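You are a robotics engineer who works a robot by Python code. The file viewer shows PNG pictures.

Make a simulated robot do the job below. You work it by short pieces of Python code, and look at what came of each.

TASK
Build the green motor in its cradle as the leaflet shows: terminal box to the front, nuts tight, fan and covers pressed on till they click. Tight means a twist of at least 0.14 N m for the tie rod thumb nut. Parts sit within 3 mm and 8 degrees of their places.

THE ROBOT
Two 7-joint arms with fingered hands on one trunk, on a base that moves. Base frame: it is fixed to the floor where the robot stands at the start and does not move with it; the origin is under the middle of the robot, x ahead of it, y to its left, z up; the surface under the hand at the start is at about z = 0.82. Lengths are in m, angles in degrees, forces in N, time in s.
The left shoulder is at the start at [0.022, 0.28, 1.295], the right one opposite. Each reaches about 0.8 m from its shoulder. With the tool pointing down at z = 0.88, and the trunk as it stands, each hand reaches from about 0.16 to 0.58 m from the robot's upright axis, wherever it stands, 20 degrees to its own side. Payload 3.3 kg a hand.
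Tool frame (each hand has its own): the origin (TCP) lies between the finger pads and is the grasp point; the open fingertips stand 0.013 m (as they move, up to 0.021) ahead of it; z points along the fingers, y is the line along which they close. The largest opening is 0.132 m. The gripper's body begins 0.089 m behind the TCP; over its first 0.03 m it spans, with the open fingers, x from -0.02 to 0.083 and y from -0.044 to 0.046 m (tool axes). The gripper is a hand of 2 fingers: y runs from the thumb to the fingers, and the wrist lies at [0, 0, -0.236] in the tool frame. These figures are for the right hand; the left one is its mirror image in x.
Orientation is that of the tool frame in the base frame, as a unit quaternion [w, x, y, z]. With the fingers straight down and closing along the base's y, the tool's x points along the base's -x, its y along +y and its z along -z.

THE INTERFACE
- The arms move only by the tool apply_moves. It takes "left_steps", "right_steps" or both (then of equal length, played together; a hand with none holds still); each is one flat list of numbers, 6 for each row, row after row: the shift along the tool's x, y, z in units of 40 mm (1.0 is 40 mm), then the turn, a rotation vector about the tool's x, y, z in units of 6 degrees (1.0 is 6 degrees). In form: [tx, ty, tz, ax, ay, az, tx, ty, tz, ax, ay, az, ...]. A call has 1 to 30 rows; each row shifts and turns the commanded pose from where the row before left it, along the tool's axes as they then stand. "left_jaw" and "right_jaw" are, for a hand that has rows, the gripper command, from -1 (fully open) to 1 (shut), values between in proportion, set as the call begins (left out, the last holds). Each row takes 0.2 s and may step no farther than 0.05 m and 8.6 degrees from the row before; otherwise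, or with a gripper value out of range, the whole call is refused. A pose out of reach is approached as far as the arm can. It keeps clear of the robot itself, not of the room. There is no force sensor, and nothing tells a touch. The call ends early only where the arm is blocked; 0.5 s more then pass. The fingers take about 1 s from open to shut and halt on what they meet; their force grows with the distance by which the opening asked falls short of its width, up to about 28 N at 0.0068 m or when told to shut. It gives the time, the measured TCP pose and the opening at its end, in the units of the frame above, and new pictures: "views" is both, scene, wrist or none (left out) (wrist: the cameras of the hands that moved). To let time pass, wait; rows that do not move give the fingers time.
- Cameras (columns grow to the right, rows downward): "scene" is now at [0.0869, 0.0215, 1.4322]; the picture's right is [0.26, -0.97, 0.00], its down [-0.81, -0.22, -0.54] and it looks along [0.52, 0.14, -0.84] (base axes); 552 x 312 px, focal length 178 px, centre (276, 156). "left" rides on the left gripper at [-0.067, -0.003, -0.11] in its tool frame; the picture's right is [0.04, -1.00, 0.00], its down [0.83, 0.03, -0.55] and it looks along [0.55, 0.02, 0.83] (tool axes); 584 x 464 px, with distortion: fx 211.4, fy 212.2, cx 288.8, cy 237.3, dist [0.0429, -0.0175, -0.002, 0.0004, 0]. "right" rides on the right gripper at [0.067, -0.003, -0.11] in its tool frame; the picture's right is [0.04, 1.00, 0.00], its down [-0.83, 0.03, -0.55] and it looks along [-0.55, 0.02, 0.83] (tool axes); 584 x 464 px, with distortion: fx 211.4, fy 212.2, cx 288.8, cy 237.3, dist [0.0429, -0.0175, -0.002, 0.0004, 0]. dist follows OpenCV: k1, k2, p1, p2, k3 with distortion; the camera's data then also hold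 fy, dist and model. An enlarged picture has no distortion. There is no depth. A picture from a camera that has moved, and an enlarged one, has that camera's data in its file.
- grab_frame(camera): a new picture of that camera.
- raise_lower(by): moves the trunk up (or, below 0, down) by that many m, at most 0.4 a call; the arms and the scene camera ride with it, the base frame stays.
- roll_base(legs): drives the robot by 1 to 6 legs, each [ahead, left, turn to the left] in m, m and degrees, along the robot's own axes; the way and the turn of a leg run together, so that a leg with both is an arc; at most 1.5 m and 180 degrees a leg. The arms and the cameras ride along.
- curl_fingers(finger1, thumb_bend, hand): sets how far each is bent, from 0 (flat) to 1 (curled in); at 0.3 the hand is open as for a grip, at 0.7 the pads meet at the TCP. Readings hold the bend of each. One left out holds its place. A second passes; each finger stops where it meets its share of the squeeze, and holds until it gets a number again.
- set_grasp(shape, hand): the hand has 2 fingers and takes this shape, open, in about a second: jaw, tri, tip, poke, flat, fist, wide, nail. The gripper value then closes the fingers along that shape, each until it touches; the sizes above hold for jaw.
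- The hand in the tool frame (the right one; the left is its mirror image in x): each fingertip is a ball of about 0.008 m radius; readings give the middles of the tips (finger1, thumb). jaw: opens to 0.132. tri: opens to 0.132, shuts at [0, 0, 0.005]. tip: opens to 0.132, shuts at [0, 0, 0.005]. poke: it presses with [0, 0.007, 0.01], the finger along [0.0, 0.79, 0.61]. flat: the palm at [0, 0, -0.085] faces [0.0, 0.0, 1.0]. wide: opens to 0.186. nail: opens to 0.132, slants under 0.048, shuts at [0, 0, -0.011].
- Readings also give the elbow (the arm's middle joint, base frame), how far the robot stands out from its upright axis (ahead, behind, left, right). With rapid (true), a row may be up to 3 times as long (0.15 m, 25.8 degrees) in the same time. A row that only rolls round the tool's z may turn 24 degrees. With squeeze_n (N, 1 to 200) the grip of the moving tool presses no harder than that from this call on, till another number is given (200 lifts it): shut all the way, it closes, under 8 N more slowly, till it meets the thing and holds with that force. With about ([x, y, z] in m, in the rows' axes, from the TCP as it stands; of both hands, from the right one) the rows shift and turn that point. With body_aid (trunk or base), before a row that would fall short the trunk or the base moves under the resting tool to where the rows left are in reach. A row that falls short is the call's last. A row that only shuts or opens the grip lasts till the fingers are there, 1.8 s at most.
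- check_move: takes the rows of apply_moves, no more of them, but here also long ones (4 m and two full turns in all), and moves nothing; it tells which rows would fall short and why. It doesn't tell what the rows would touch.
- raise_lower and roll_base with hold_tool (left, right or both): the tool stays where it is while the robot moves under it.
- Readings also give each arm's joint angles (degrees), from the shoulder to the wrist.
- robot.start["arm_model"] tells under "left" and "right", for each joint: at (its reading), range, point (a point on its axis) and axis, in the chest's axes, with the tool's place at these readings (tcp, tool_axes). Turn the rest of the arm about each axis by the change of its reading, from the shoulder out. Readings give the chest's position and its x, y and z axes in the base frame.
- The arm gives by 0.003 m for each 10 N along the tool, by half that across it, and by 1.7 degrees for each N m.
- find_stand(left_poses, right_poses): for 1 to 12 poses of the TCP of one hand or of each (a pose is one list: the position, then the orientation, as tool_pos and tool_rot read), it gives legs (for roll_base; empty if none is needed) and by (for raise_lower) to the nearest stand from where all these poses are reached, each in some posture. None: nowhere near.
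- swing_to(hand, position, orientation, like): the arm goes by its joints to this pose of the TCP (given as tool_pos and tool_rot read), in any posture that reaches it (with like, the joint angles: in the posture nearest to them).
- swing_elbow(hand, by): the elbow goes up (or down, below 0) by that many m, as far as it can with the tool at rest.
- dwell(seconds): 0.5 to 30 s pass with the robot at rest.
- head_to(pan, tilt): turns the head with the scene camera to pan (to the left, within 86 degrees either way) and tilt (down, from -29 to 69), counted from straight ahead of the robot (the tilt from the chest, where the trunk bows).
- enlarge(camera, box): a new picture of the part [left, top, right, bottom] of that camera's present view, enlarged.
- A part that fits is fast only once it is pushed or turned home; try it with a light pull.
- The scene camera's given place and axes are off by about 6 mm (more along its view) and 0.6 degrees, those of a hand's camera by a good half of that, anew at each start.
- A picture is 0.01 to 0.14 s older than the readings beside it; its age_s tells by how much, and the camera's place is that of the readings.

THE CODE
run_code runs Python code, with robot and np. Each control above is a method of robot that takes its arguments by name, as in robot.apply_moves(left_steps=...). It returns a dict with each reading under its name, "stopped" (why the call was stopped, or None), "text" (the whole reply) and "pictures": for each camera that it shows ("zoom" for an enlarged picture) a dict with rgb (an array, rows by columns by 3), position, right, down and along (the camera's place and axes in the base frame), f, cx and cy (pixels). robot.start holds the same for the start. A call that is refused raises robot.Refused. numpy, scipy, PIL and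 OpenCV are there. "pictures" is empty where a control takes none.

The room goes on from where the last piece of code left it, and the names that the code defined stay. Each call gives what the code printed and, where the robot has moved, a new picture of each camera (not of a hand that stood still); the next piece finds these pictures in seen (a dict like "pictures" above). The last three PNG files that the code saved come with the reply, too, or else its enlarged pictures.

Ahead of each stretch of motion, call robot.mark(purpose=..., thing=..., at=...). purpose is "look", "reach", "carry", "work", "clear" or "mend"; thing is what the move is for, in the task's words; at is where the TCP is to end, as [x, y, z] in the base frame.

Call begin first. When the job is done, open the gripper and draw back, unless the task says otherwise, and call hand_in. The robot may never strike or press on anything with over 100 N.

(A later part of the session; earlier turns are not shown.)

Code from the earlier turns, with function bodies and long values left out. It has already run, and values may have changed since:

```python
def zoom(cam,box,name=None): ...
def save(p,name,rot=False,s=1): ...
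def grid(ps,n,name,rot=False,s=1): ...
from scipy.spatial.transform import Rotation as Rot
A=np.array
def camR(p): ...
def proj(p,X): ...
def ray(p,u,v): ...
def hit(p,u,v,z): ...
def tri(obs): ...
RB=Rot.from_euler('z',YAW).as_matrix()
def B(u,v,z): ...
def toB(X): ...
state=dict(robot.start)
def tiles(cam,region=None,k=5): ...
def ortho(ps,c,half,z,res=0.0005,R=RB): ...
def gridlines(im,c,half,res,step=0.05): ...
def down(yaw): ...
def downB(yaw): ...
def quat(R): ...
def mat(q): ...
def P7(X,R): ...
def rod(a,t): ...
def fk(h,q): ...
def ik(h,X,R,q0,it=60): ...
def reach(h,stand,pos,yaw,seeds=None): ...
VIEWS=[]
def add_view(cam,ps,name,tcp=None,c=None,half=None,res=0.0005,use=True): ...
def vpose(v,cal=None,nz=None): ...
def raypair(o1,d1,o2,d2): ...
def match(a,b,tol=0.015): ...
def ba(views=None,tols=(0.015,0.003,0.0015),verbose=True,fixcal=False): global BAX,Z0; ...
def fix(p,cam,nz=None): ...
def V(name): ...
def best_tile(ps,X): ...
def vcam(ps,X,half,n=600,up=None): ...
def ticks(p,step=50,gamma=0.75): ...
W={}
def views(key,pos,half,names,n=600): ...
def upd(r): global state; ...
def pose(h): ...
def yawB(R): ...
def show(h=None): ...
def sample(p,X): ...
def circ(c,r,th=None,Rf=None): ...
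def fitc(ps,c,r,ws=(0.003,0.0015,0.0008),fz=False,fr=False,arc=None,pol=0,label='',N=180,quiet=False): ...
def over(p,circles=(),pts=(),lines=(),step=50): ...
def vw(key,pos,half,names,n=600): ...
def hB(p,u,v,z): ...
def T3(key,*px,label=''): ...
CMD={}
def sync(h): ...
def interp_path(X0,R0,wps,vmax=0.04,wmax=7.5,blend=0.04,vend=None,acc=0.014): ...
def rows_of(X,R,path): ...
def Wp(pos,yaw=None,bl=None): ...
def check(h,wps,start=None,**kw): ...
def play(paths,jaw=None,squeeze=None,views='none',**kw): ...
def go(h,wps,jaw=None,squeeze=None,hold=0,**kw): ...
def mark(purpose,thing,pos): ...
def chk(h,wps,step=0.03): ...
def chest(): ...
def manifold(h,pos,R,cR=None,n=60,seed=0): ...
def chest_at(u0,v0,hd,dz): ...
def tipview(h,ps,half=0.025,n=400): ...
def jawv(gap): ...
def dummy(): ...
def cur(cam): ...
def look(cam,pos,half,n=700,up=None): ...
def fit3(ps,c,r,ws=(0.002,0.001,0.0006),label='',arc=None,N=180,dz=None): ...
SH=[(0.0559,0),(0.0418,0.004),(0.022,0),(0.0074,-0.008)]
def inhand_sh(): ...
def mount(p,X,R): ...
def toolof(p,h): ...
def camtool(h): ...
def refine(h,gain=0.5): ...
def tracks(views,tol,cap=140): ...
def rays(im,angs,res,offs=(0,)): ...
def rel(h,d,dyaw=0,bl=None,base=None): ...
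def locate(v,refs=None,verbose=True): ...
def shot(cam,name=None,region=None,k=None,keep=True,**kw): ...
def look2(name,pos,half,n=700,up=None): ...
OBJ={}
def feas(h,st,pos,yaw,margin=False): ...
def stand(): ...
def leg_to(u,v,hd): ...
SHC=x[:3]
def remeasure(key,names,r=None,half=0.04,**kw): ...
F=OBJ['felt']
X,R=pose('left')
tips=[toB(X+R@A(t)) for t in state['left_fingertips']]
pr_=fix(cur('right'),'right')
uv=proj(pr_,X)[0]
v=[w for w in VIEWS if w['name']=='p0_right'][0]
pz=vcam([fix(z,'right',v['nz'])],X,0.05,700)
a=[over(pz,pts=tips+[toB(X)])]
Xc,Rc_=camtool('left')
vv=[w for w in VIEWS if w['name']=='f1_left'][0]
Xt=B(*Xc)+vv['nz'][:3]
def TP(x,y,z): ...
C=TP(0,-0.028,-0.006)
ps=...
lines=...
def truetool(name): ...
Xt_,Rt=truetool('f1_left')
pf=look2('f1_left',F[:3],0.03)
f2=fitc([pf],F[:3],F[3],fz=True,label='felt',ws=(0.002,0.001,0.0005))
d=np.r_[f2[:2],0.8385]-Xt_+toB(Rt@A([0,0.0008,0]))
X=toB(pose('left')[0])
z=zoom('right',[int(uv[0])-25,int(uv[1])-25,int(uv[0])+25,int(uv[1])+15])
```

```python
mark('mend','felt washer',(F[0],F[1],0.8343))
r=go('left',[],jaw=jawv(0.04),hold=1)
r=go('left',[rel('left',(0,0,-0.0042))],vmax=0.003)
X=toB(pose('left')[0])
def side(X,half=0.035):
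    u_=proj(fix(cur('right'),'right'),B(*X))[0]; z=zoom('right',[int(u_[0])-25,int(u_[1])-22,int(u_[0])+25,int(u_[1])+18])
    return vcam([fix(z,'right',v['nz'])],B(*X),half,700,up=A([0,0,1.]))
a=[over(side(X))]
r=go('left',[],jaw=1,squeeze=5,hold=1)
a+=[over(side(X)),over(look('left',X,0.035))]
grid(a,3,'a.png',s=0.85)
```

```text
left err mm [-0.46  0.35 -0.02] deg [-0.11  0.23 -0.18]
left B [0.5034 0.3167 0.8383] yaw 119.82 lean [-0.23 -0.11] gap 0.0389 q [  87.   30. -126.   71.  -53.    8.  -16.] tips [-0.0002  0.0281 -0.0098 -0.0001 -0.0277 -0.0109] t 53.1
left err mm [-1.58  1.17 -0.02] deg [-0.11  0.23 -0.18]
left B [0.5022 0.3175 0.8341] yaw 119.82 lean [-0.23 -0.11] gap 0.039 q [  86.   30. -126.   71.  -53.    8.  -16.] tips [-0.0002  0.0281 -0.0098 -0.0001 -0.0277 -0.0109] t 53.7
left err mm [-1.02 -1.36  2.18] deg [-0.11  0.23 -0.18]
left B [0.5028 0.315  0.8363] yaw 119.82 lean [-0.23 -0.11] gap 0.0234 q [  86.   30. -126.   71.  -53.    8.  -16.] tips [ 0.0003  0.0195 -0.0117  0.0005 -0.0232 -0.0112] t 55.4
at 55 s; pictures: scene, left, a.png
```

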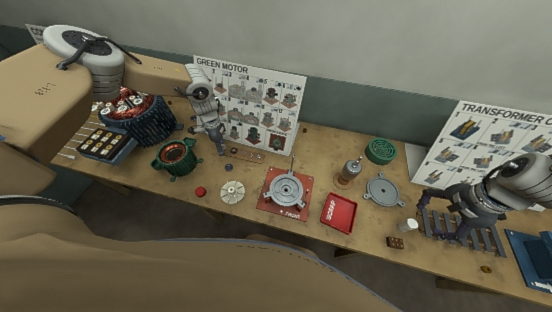

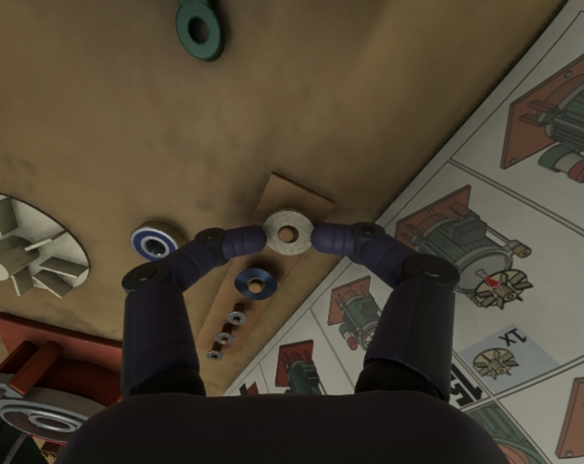

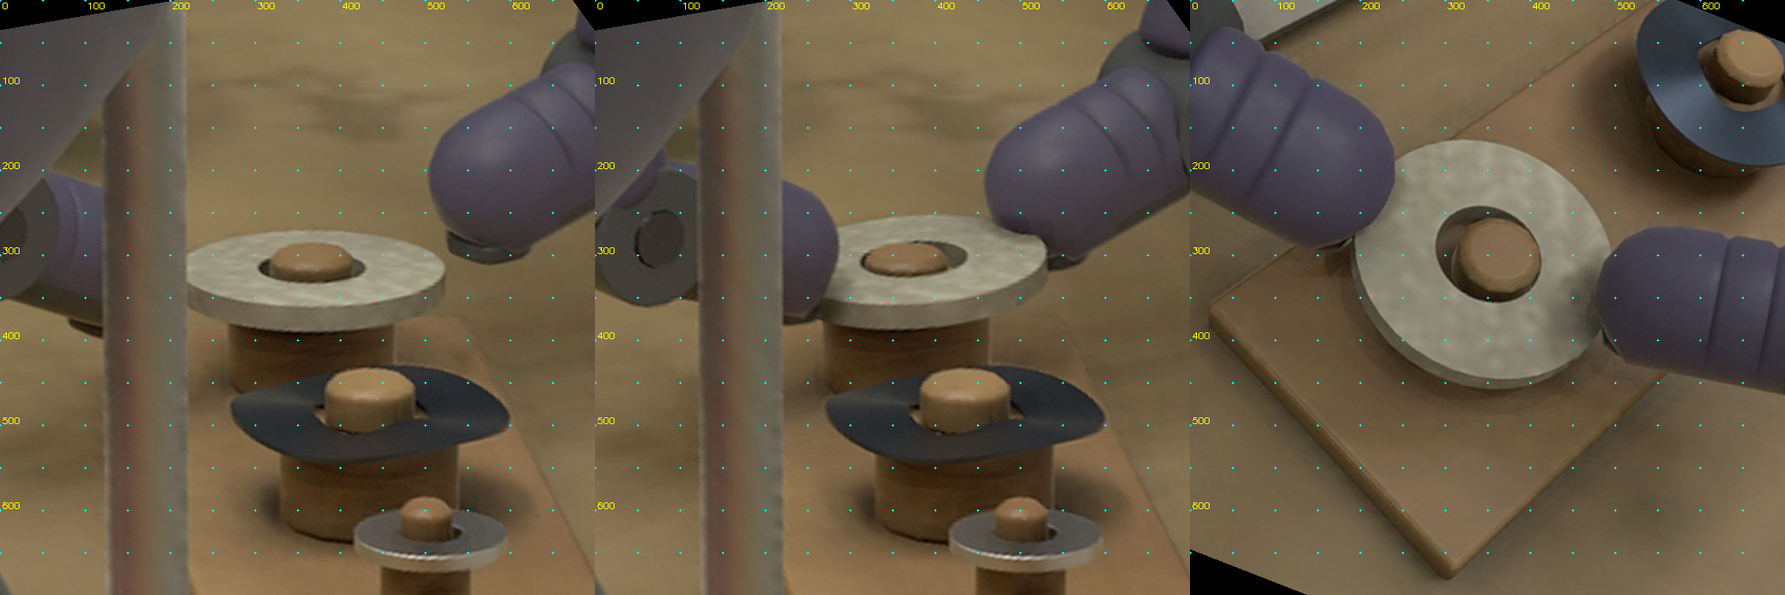

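```python
mark('carry','felt washer',(SHC[0],SHC[1],0.872))
r=go('left',[rel('left',(0,0,0.022))],vmax=0.008,acc=0.004)
def inhand(h,local,rs,half=0.03,ws=(0.003,0.0015,0.0007),name=None):
    """fit a held round part; local = guess in the tool frame. returns tool-frame centre and axis"""
    if name: X,R=truetool(name); p=look2(name,X+toB(R@A(local)),half)
    else: X,R=camtool(h); p=look(h,X+toB(R@A(local)),half)
    x=fit3([p],X+toB(R@A(local)),rs,ws=ws); loc=R.T@RB@(x[:3]-X); ax=R.T@RB@(Rot.from_rotvec([-x[4],x[3],0]).as_matrix()[:,2])
    print('in hand',loc,'axis',ax); return p,x,loc,ax
def tcirc(x,r,dz=0):
    F_=Rot.from_rotvec([-x[4],x[3],0]).as_matrix(); th=np.linspace(0,2*np.pi,60)
    return x[:3]+dz*F_[:,2]+r*np.stack([np.cos(th),np.sin(th),0*th],1)@F_.T
FELT=[(0.0156,0),(0.0063,0)]
p,x,loc,ax=inhand('left',(0,-0.002,-0.004),FELT)
grid([over(p,lines=[tcirc(x,0.0156),tcirc(x,0.0063)]),over(side(toB(pose('left')[0])),lines=[tcirc(x,0.0156)])],2,'a.png')
```

```text
left err mm [-0.1  -0.26  0.78] deg [-0.02  0.16 -0.18]
left B [0.5037 0.3161 0.8569] yaw 119.82 lean [-0.16 -0.02] gap 0.0227 q [  89.   32. -125.   74.  -56.    8.  -15.] tips [ 0.0003  0.0181 -0.0099  0.0006 -0.0221 -0.0106] t 56.5
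 c [0.5041 0.3166 0.8604] lean deg (u,v) [-4.27 -0.95] med 0.04 inl 0.99 n 323
in hand [ 0.     -0.0017 -0.0031] axis [-0.0267  0.0756 -0.9968]
at 56 s; pictures: scene, left, a.png
```

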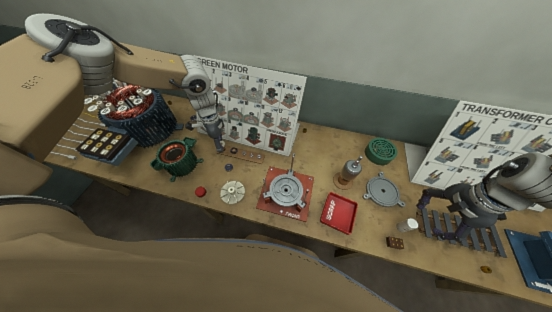

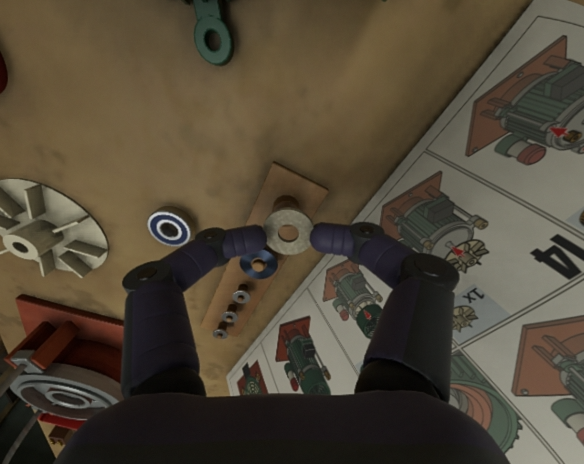

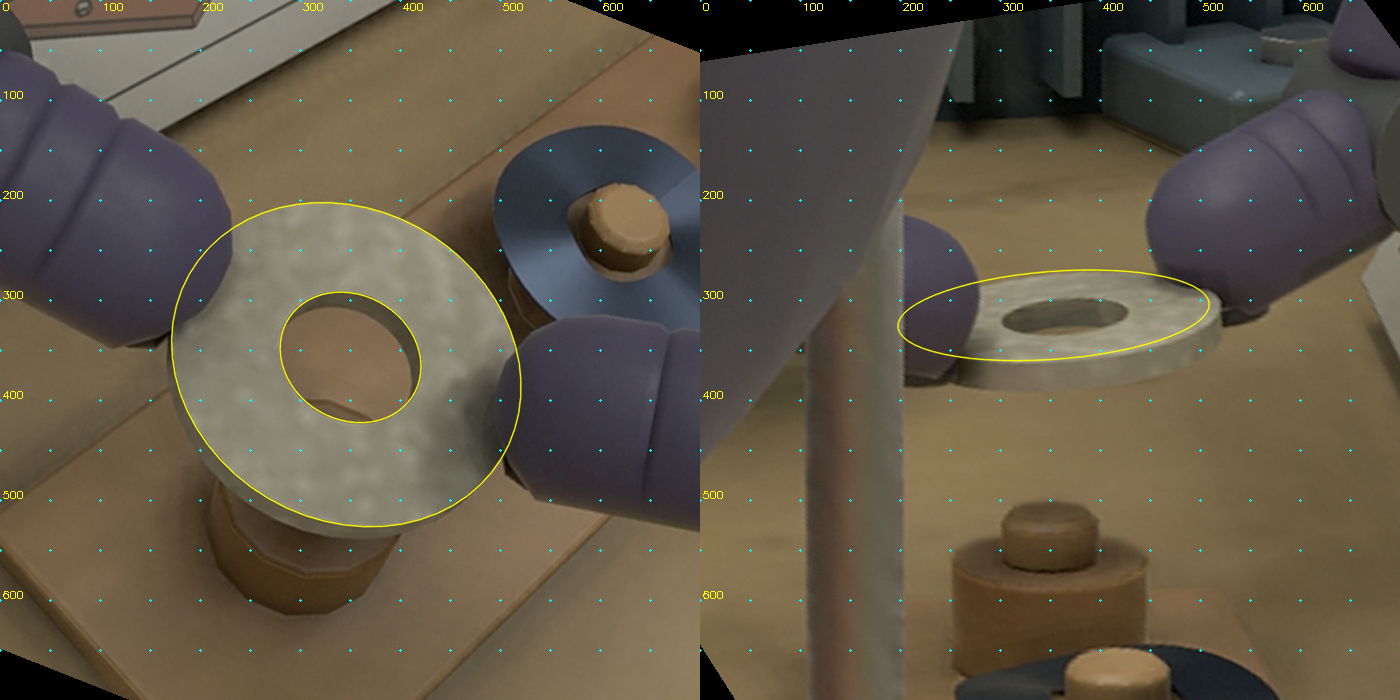

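```python
ps=vw('x',SHC,0.08,['c2_right','c3_right','c2_left','f0_scene'],800); x=fit3(ps,SHC,SH,ws=(0.002,0.001,0.0006)); SHC=x[:3]
Rp=downB(60); T=np.r_[SHC[:2],0.886]-toB(Rp@A([loc[0],loc[1],0]))
wps=[Wp((0.49,0.27,0.97),110),Wp((0.42,0.10,1.015),70),Wp((T[0],T[1],1.012),60,0.02),Wp(T,60)]
r=chk('left',wps)
if 'every row' in r['text']:
    r=go('left',wps,vmax=0.035,acc=0.01,vend=0.005)
    n=shot('left','f2_left',region=[60,40,520,400],k=3)
    p,x,loc,ax=inhand('left',loc,FELT,name=n)
    p2=look2(n,SHC,0.07,900); xs=fit3([p2],SHC,SH,ws=(0.002,0.001,0.0006))
    save(over(p2,lines=[tcirc(x,0.0156),tcirc(xs,0.022),tcirc(xs,0.0559)]),'a.png')
```

```text
c [0.3893 0.0197 0.8701] lean deg (u,v) [-0.05  0.  ] med 0.06 inl 0.98 n 2310
18 rows: every row is in reach
left err mm [-1.14 -0.76  2.3 ] deg [ 0.12  0.3  -0.01]
left B [0.3867 0.0198 0.8883] yaw 59.99 lean [-0.3   0.12] gap 0.0227 q [  93.   -8. -119.   91.  -60.    2.  -22.] tips [ 0.0003  0.0181 -0.0099  0.0006 -0.0221 -0.0106] t 61.0
locate f2_left feat 60 pts 24 nz(B mm) [0.35 1.07 0.24] [ 0.05  0.03 -0.08] sd [0.31 0.22 0.16 0.06 0.07 0.05]
 c [0.3885 0.0183 0.89  ] lean deg (u,v) [-2.86  3.06] med 0.02 inl 0.97 n 278
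in hand [ 0.0003 -0.0018 -0.003 ] axis [-0.0225  0.0741 -0.997 ]
 c [0.3892 0.0196 0.87  ] lean deg (u,v) [-0.03 -0.07] med 0.05 inl 0.96 n 436
at 61 s; pictures: scene, left, a.png
```

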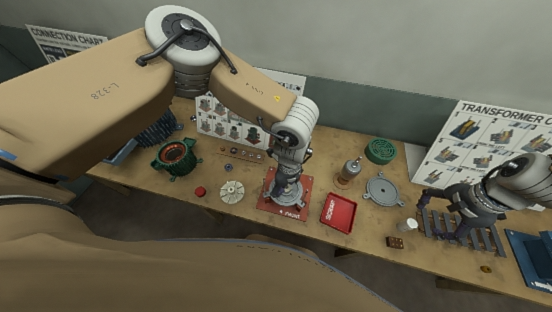

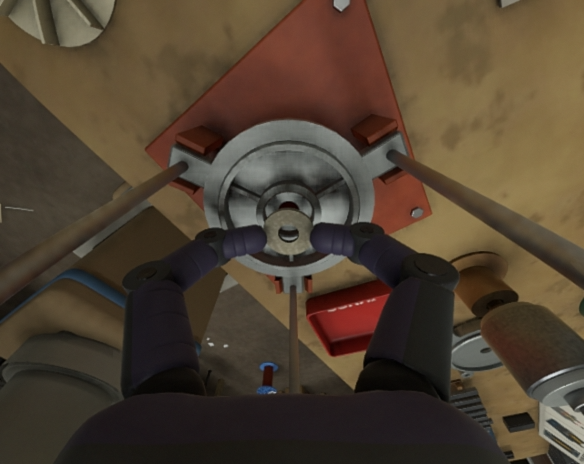

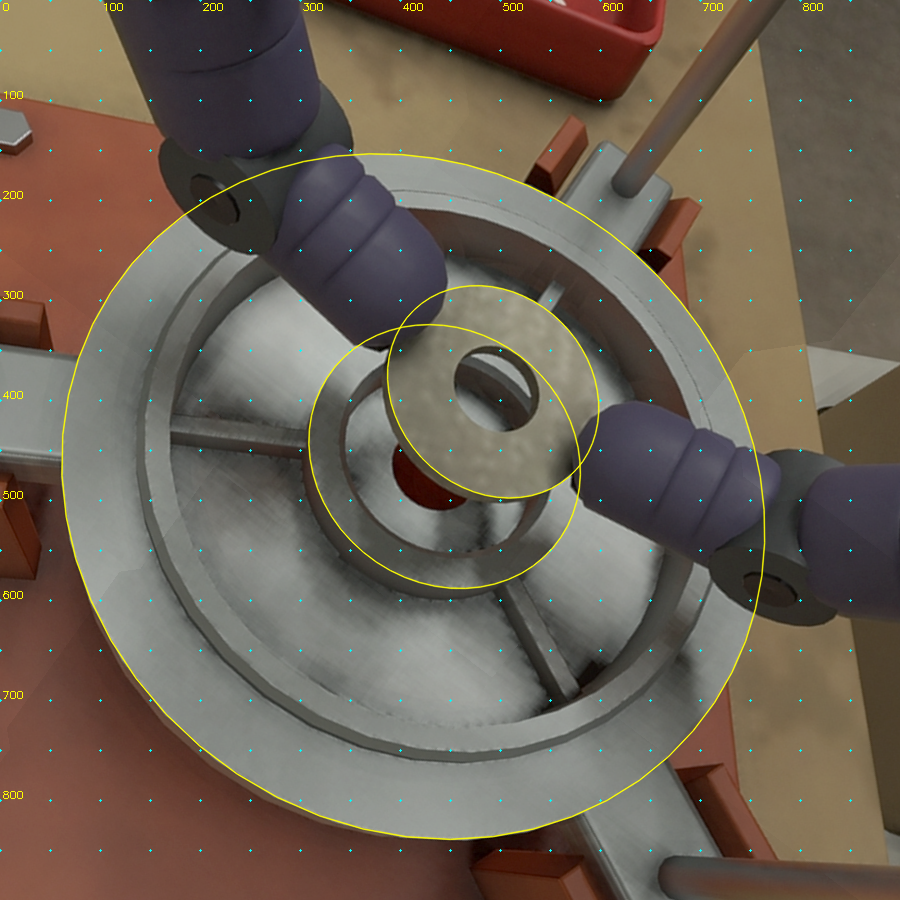

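```python
d=xs[:3]+[0,0,0.0025]-x[:3]; print(d)
r=go('left',[rel('left',(d[0],d[1],d[2]*0.4),0,0.003),rel('left',d)],vmax=0.006,acc=0.003,vend=0.002)
p2=look('left',SHC,0.07,900); xs=fit3([p2],SHC,SH,ws=(0.003,0.0015,0.0006))
p,x,loc,ax=inhand('left',loc,FELT); print('offset',x[:3]-xs[:3])
save(over(p,lines=[tcirc(x,0.0156),tcirc(xs,0.022),tcirc(xs,0.0175)]),'a.png')
```

```text
[ 0.0007  0.0013 -0.0175]
left err mm [-0.68  0.02  0.57] deg [ 0.12  0.3  -0.01]
left B [0.3879 0.0219 0.8691] yaw 59.99 lean [-0.3   0.12] gap 0.0227 q [  90.   -8. -121.   88.  -59.    1.  -24.] tips [ 0.0003  0.0181 -0.0099  0.0006 -0.0221 -0.0106] t 62.3
 c [0.3903 0.0192 0.8702] lean deg (u,v) [-0.03  0.13] med 0.03 inl 0.96 n 360
 c [0.3913 0.02   0.8731] lean deg (u,v) [-3.37  3.5 ] med 0.03 inl 0.97 n 316
in hand [ 0.0001 -0.0019 -0.0034] axis [-0.023   0.085  -0.9961]
offset [0.0009 0.0008 0.0029]
at 62 s; pictures: scene, left, a.png
```

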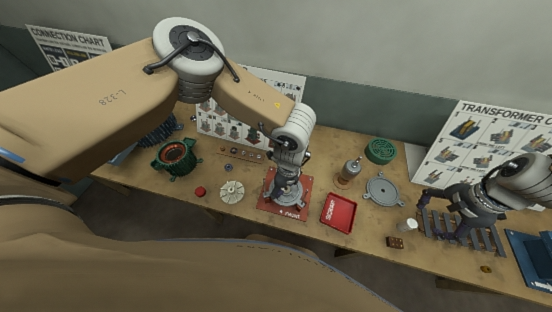

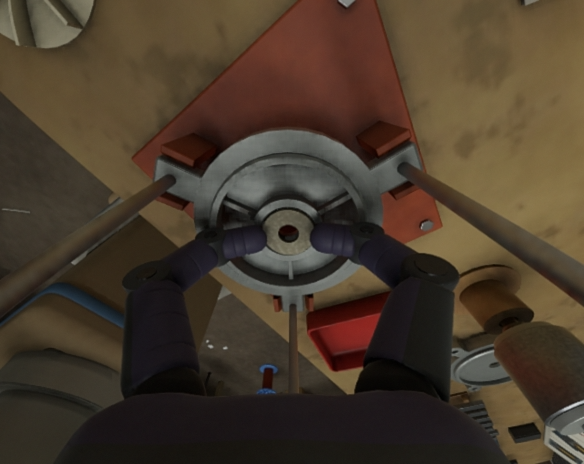

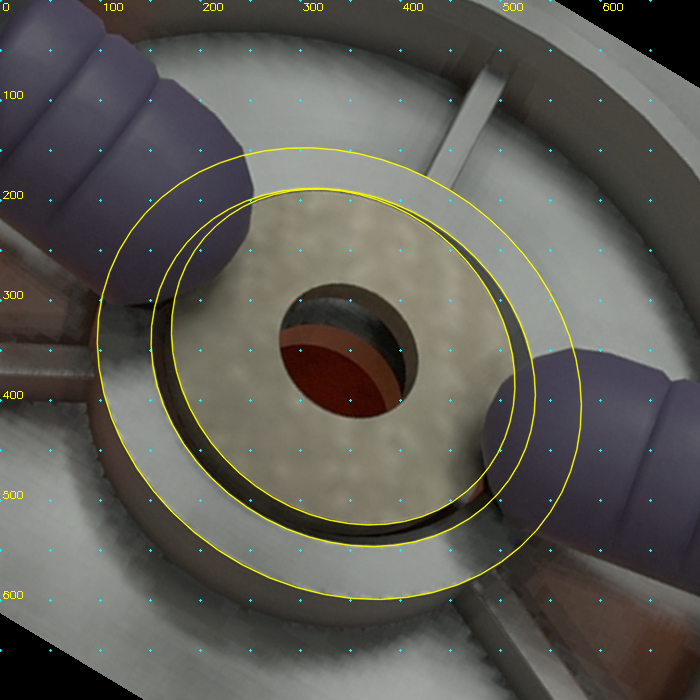

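```python
r=go('left',[rel('left',(-0.0007,-0.0006,-0.0003))],vmax=0.002)
mark('clear','felt washer',toB(CMD['left'][0]))
r=go('left',[],jaw=jawv(0.042),hold=1)
p2=look('left',SHC,0.07,900); xs=fit3([p2],SHC,SH[:3],ws=(0.003,0.0015,0.0006))
p=look('left',SHC,0.03); x=fit3([p],xs[:3]+[0,0,-0.005],FELT,ws=(0.002,0.001,0.0005)); print('offset',x[:3]-xs[:3])
save(over(p,lines=[tcirc(x,0.0156),tcirc(xs,0.022)]),'a.png')
```

```text
left err mm [-0.15  0.36  0.87] deg [ 0.12  0.3  -0.01]
left B [0.3877 0.0216 0.8691] yaw 59.99 lean [-0.3   0.12] gap 0.0227 q [  90.   -8. -121.   88.  -59.    1.  -24.] tips [ 0.0003  0.0181 -0.0099  0.0006 -0.0221 -0.0106] t 62.7
left err mm [ 0.4  -1.45  0.67] deg [ 0.12  0.3  -0.01]
left B [0.3883 0.0198 0.8689] yaw 59.99 lean [-0.3   0.12] gap 0.0416 q [  90.   -8. -121.   88.  -59.    1.  -24.] tips [ 0.0002  0.0288 -0.0105  0.0001 -0.0293 -0.0112] t 64.0
 c [0.3899 0.0189 0.87  ] lean deg (u,v) [0.   0.11] med 0.03 inl 0.98 n 328
 c [0.39   0.0187 0.865 ] lean deg (u,v) [-0.09 -0.12] med 0.01 inl 0.91 n 354
offset [ 0.0001 -0.0002 -0.005 ]
at 64 s; pictures: scene, left, a.png
```

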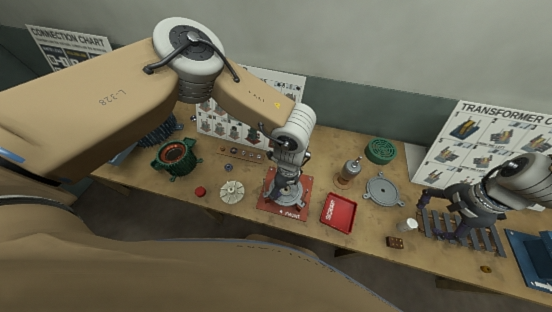

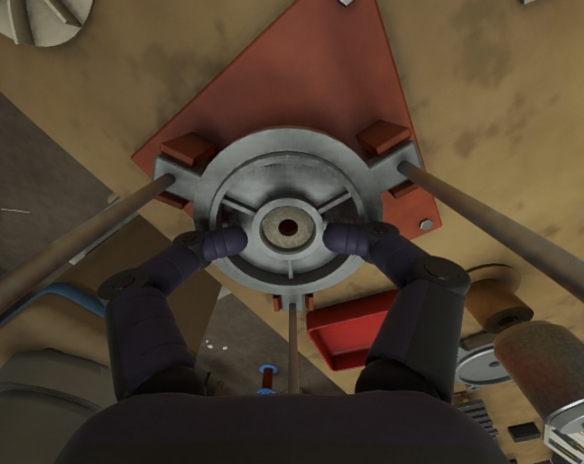

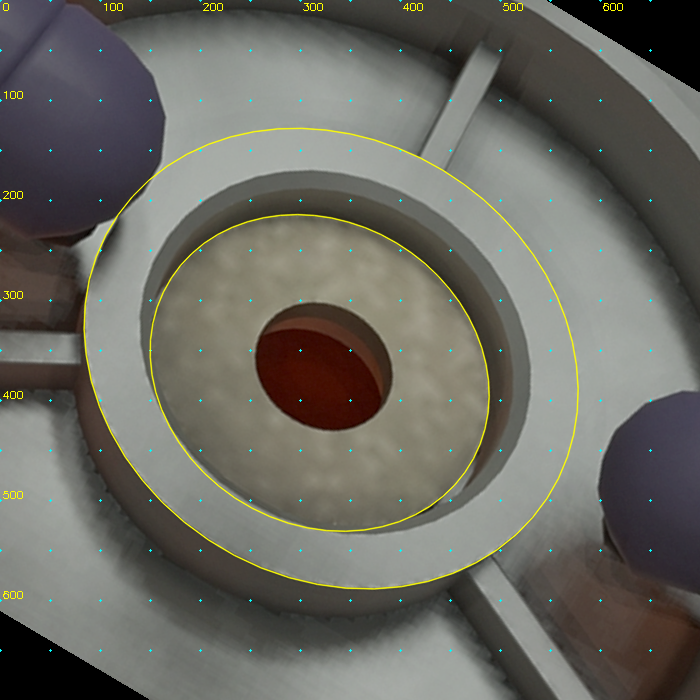

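```python
remeasure('brg',['start_left','s1_left','f0_left','f1_left','s1_right'],half=0.025,ws=(0.002,0.001,0.0005))
G=OBJ['brg']; X=toB(CMD['left'][0])
mark('reach','ball bearing',(G[0],G[1],0.8205))
wps=[Wp((X[0],X[1],1.012),60,0.02),Wp((0.41,0.15,1.012),60),Wp((G[0],G[1],0.92),60),Wp((G[0],G[1],0.845),60)]
r=go('left',wps,vmax=0.04,acc=0.012,vend=0.006)
BRG=[(0.01335,0),(0.0091,0)]
p=look('left',G[:3],0.03); g=fitc([p],G[:3],0.01335,fz=True,ws=(0.003,0.0015,0.0005),label='brg'); Xc,Rc_=camtool('left'); print(Xc)
save(over(p,[g]),'a.png')
```

```text
brg c [0.4328 0.2585 0.8281] dia 0.0266 med 0.05 inl 1.00 n 869
left err mm [ 1.85 -1.56  0.2 ] deg [ 0.12  0.3  -0.01]
left B [0.4347 0.257  0.8452] yaw 59.99 lean [-0.3   0.12] gap 0.0412 q [  88.   32. -124.   96.  -56.   -6.  -58.] tips [ 0.0002  0.0288 -0.0105  0.0001 -0.0293 -0.0112] t 68.2
brg c [0.433  0.2587 0.8281] dia 0.0263 med 0.16 inl 0.75 n 180
[0.4338 0.2576 0.8449]
at 68 s; pictures: scene, left, a.png
```

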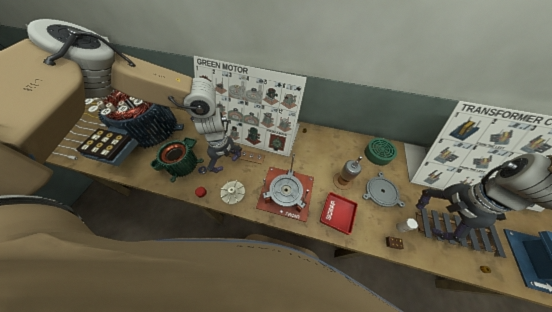

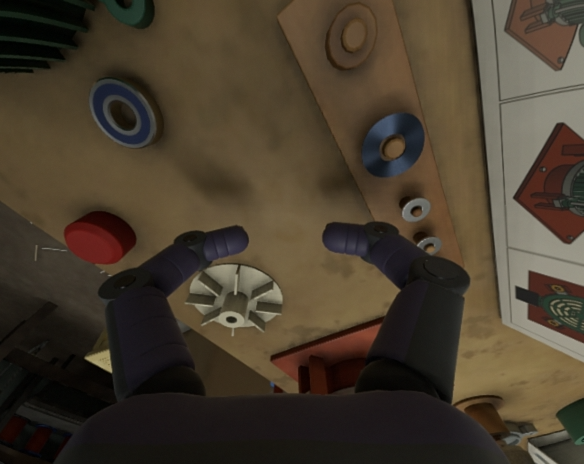

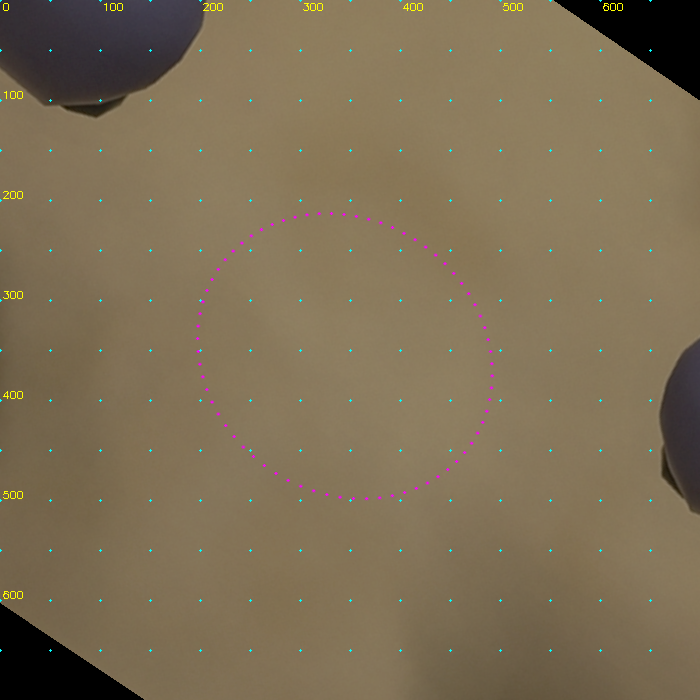

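```python
n=shot('left','b0_left',region=[0,0,584,400],k=3); ns=shot('scene','b0_scene',region=[120,70,520,270],k=6)
pl_=fix(cur('left'),'left'); X=hB(pl_,124,111,0.828); print(X)
ps=[look2(n,X,0.04),look2(ns,X,0.04)]
g=fitc(ps,X,0.01335,ws=(0.004,0.002,0.001,0.0005),label='brg',fr=True)
grid([over(p,[g]) for p in ps],2,'a.png')
c=(0.51,0.05); h=(0.25,0.6)
grid([ortho(V('f0_scene'),c,h,0.82,0.0008),ortho(V(ns),c,h,0.82,0.0008)],1,'b.png')
```

```text
locate b0_left feat 104 pts 10 nz(B mm) [ 0.11 -0.3   0.13] [-0.02 -0.01  0.05] sd [0.28 0.21 0.17 0.08 0.07 0.06]
locate b0_scene feat 2976 pts 517 nz(B mm) [-0.6   0.19 -0.67] [ 0.   -0.07  0.01] sd [0.03 0.04 0.04 0.   0.   0.  ]
[0.3968 0.3524 0.828 ]
brg c [0.3942 0.3509 0.8282] dia 0.0267 med 0.10 inl 0.95 n 336
at 68 s; pictures: a.png, b.png
```

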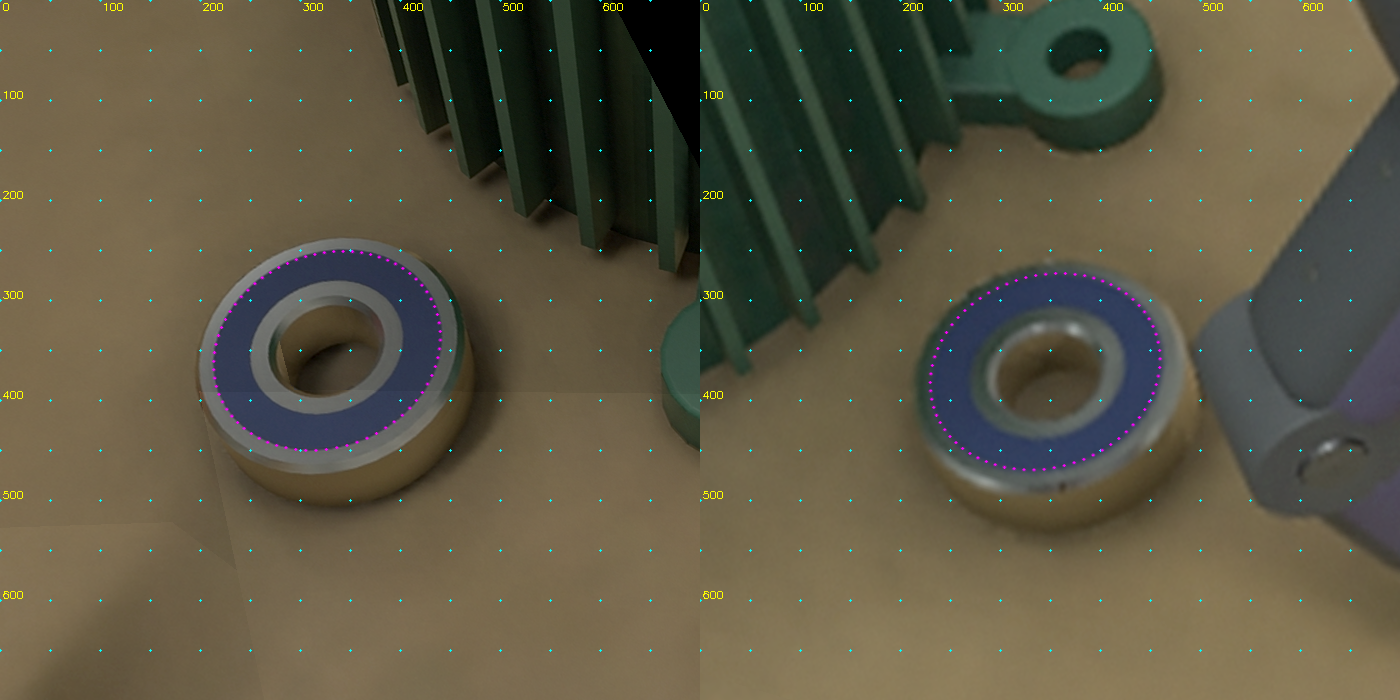

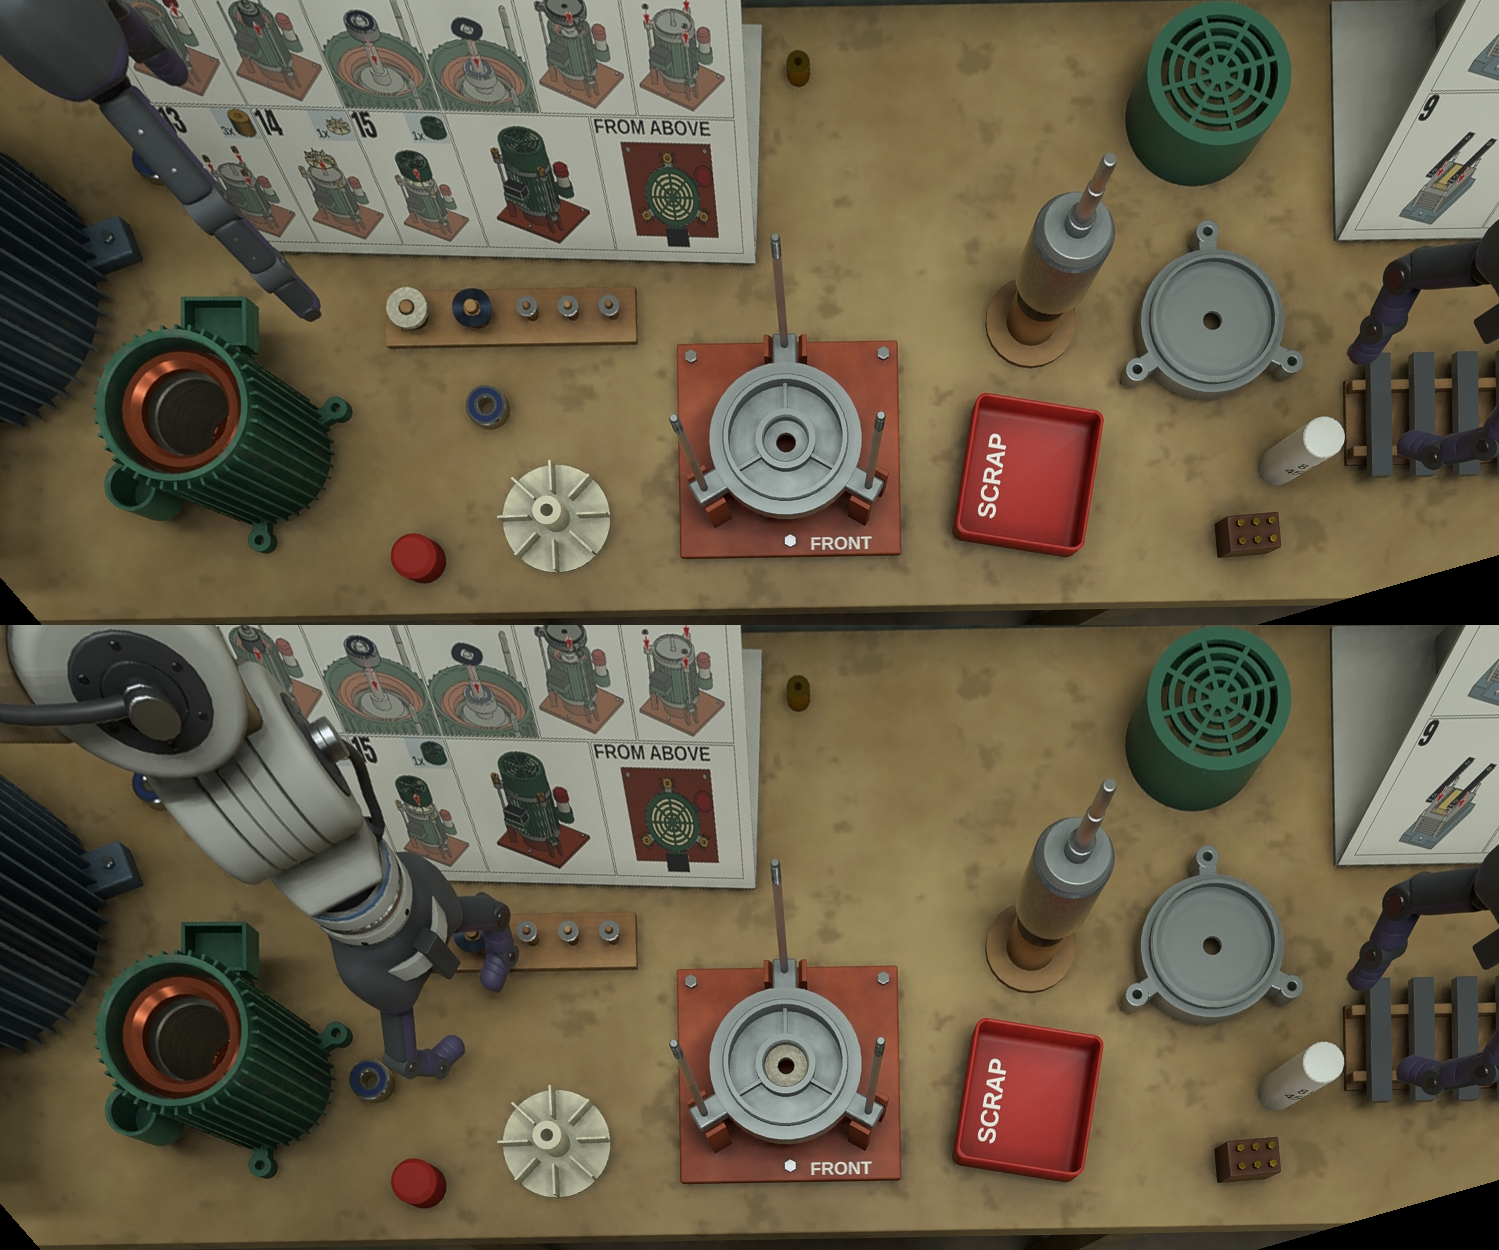

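```python
OBJ['brg']=g; G=g
refine('left')
mark('reach','ball bearing',(G[0],G[1],0.8205))
wps=[Wp((0.428,0.268,0.868),130),Wp((0.42,0.285,0.87),200),Wp((0.402,0.328,0.865),240),Wp((G[0],G[1],0.845),250)]
path=interp_path(*CMD['left'],wps,wmax=8.3)
ST=OBJ['st']
print(min(np.hypot(*(toB(X+R@A([0,s*y,0]))[:2]-ST[:2])) for X,R in path for s in(-1,1) for y in (0.02,0.04,0.07))-0.057)
r=chk('left',wps,step=0.04)
if 'every row' in r['text']:
    r=play({'left':path})
    p=look('left',G[:3],0.03); g=fitc([p],G[:3],0.01335,fz=True,ws=(0.003,0.0015,0.0005),label='brg'); Xc,Rc_=camtool('left'); print(Xc)
    save(over(p,[g]),'a.png')
```

```text
0.027327287901884982
24 rows: every row is in reach
left err mm [-1.09  0.62  1.6 ] deg [-0.2  -0.11  0.16]
left B [0.3931 0.3515 0.8466] yaw -109.84 lean [ 0.11 -0.2 ] gap 0.0412 q [  74.   56. -102.  102.  -67.  -14.  114.] tips [ 0.0002  0.0288 -0.0105  0.0001 -0.0293 -0.0112] t 73.7
brg c [0.3937 0.3504 0.8282] dia 0.0268 med 0.01 inl 1.00 n 173
[0.3933 0.3508 0.8459]
at 74 s; pictures: scene, left, a.png
```

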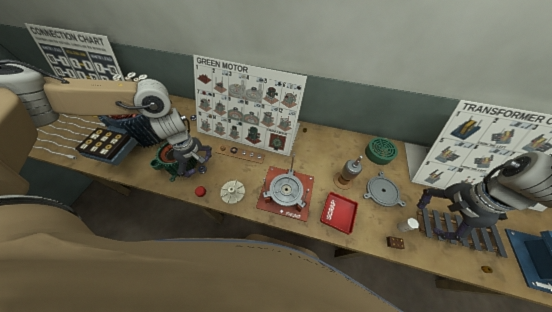

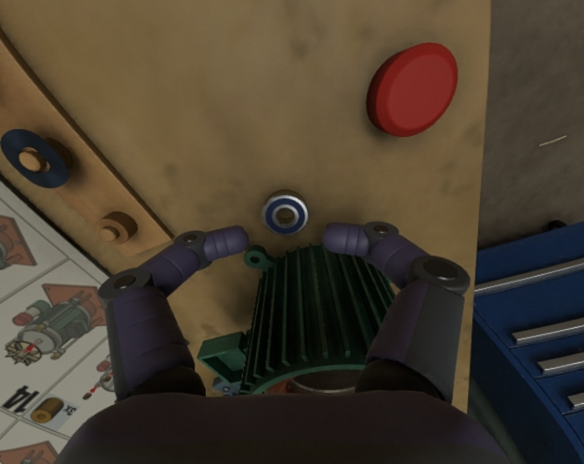

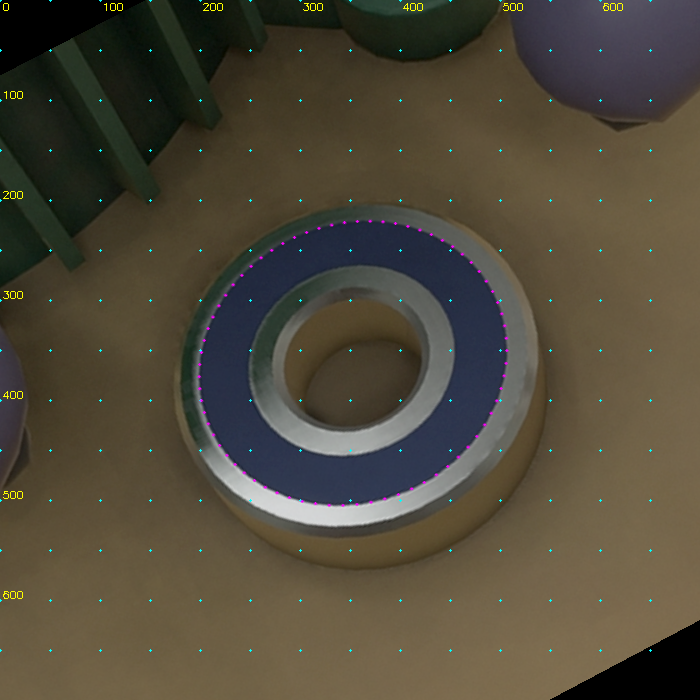

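```python
d=np.r_[g[:2]-Xc[:2],0.8188-0.8458]; print(d)
r=go('left',[rel('left',d)],vmax=0.009,acc=0.004,vend=0.003)
r=go('left',[],jaw=1,squeeze=10,hold=2)
mark('carry','ball bearing',(SHC[0],SHC[1],0.868))
r=go('left',[rel('left',(0,-0.002,0.02))],vmax=0.008,acc=0.004)
p,x,loc,ax=inhand('left',(0,0,-0.009),BRG)
save(over(p,lines=[tcirc(x,0.01335),tcirc(x,0.016,-0.01)]),'a.png')
```

```text
[ 0.0004 -0.0005 -0.027 ]
left err mm [0.63 1.56 0.  ] deg [-0.1  -0.05  0.07]
left B [0.3952 0.352  0.818 ] yaw -109.93 lean [ 0.05 -0.1 ] gap 0.0412 q [  70.   54. -103.   98.  -62.  -15.  111.] tips [ 0.0002  0.0288 -0.0105  0.0001 -0.0293 -0.0112] t 75.1
left err mm [ 0.48  1.4  -0.5 ] deg [-0.2  -0.11  0.07]
left B [0.3951 0.3518 0.8175] yaw -109.93 lean [ 0.11 -0.2 ] gap 0.0277 q [  70.   54. -103.   98.  -62.  -16.  111.] tips [ 0.      0.0197 -0.0125 -0.0001 -0.0238 -0.0115] t 76.4
left err mm [-0.57  1.4   0.  ] deg [-0.05 -0.15  0.07]
left B [0.394  0.3499 0.838 ] yaw -109.93 lean [ 0.15 -0.05] gap 0.0265 q [  73.   55. -101.  101.  -66.  -15.  114.] tips [-0.0002  0.0209 -0.0109 -0.0001 -0.0238 -0.0115] t 77.6
 c [0.394  0.3492 0.8499] lean deg (u,v) [-1.03  1.67] med 0.09 inl 1.00 n 318
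in hand [ 0.0002 -0.0013 -0.0106] axis [ 0.0196 -0.025  -0.9995]
at 78 s; pictures: scene, left, a.png
```

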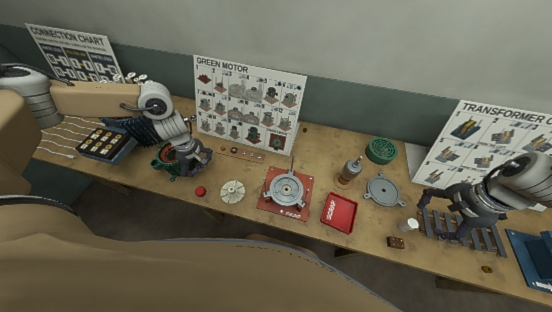

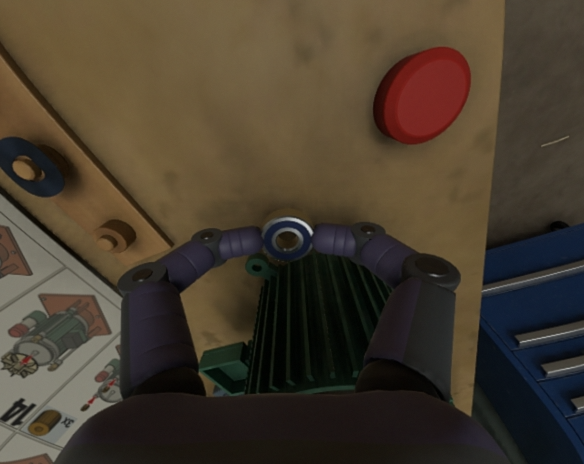

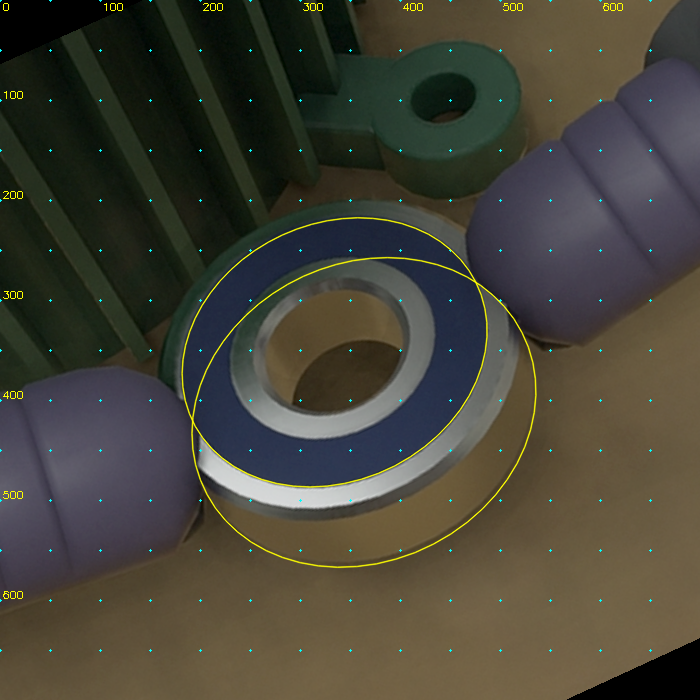

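```python
BRG=[(0.0134,0),(0.0090,0)]
refine('left')
Rp=downB(180); T=np.r_[SHC[:2],0.884]-toB(Rp@A([loc[0],loc[1],0]))
wps=[Wp((0.392,0.30,0.90),245),Wp((0.39,0.13,1.015),195),Wp((T[0],T[1],1.012),180,0.02),Wp(T,180)]
r=chk('left',wps)
if 'every row' in r['text']:
    r=go('left',wps,vmax=0.035,acc=0.01,vend=0.005)
    p2=look('left',SHC,0.07,900); xs=fit3([p2],SHC,SH[:3],ws=(0.003,0.0015,0.0006))
    p,x,loc,ax=inhand('left',loc,BRG); print('offset',x[:3]-xs[:3])
    save(over(p2,lines=[tcirc(x,0.0134),tcirc(xs,0.022),tcirc(xs,0.0559)]),'a.png')
```

```text
19 rows: every row is in reach
left err mm [-0.5   1.02 -0.1 ] deg [ 0.   -0.    0.16]
left B [0.3886 0.0194 0.8839] yaw -179.84 lean [0. 0.] gap 0.0255 q [  92.   -8. -119.   90.  -60.    2.   98.] tips [-0.0002  0.0209 -0.0109 -0.0006 -0.0217 -0.0121] t 82.5
 c [0.3891 0.0192 0.8695] lean deg (u,v) [-0.01 -0.02] med 0.03 inl 0.97 n 381
 c [0.3885 0.0189 0.8932] lean deg (u,v) [-0.01  0.22] med 0.01 inl 1.00 n 344
in hand [ 0.0002 -0.0007 -0.0102] axis [ 0.0006 -0.0049 -1.    ]
offset [-0.0005 -0.0003  0.0237]
at 83 s; pictures: scene, left, a.png
```

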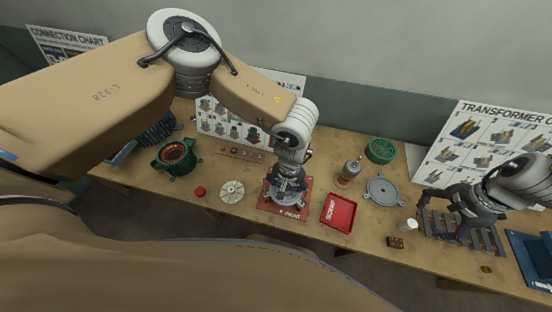

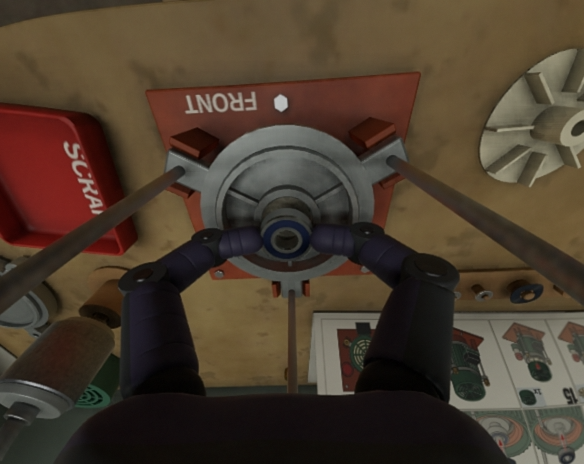

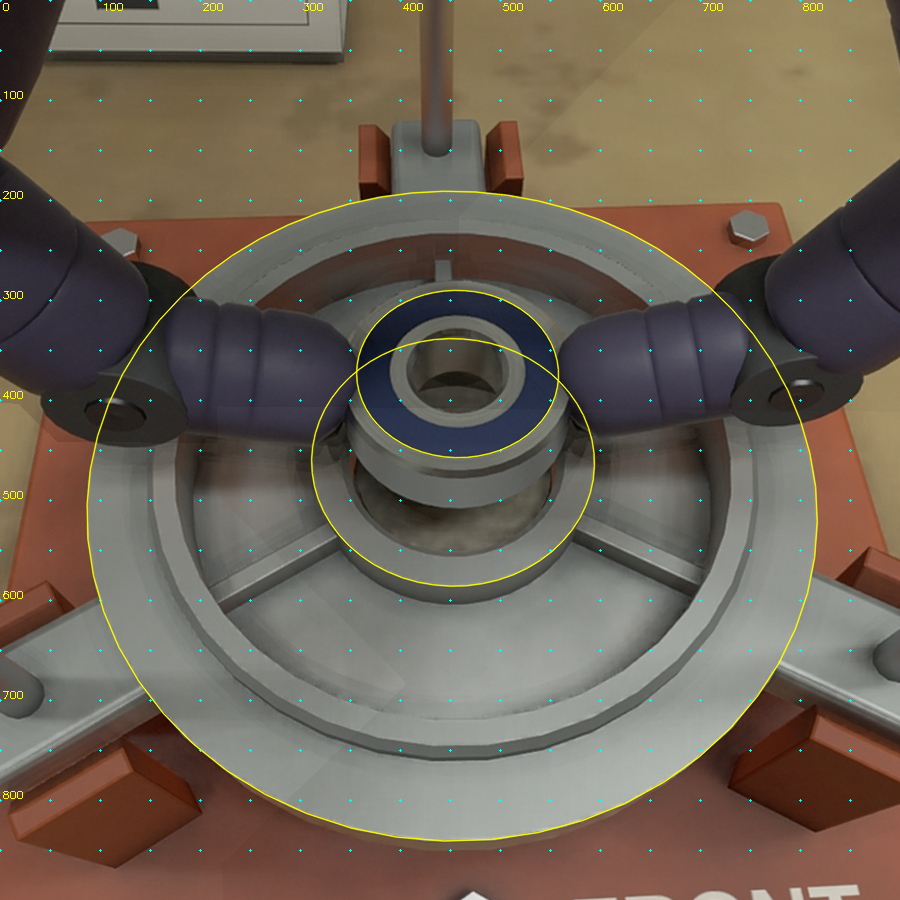

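```python
r=go('left',[rel('left',(0.0004,0.0002,-0.006),0,0.003),rel('left',(0.0004,0.0002,-0.0152))],vmax=0.006,acc=0.003,vend=0.002)
p2=look('left',SHC,0.07,900); xs=fit3([p2],SHC,SH[:3],ws=(0.003,0.0015,0.0006))
p,x,loc,ax=inhand('left',loc,BRG); print('offset',x[:3]-xs[:3])
save(over(p,lines=[tcirc(x,0.0134),tcirc(xs,0.022)]),'a.png')
```

```text
left err mm [-0.57  0.53  0.3 ] deg [ 0.   -0.    0.16]
left B [0.3889 0.0191 0.8691] yaw -179.84 lean [0. 0.] gap 0.0255 q [  90.   -8. -121.   88.  -59.    1.   97.] tips [-0.0002  0.0209 -0.0109 -0.0006 -0.0217 -0.0121] t 83.7
 c [0.389  0.0188 0.8687] lean deg (u,v) [-0.12  0.02] med 0.03 inl 0.91 n 368
 c [0.3895 0.0191 0.8782] lean deg (u,v) [-0.08  0.25] med 0.01 inl 1.00 n 346
in hand [ 0.0002 -0.0007 -0.0102] axis [ 0.001  -0.0047 -1.    ]
offset [0.0004 0.0003 0.0095]
at 84 s; pictures: scene, left, a.png
```

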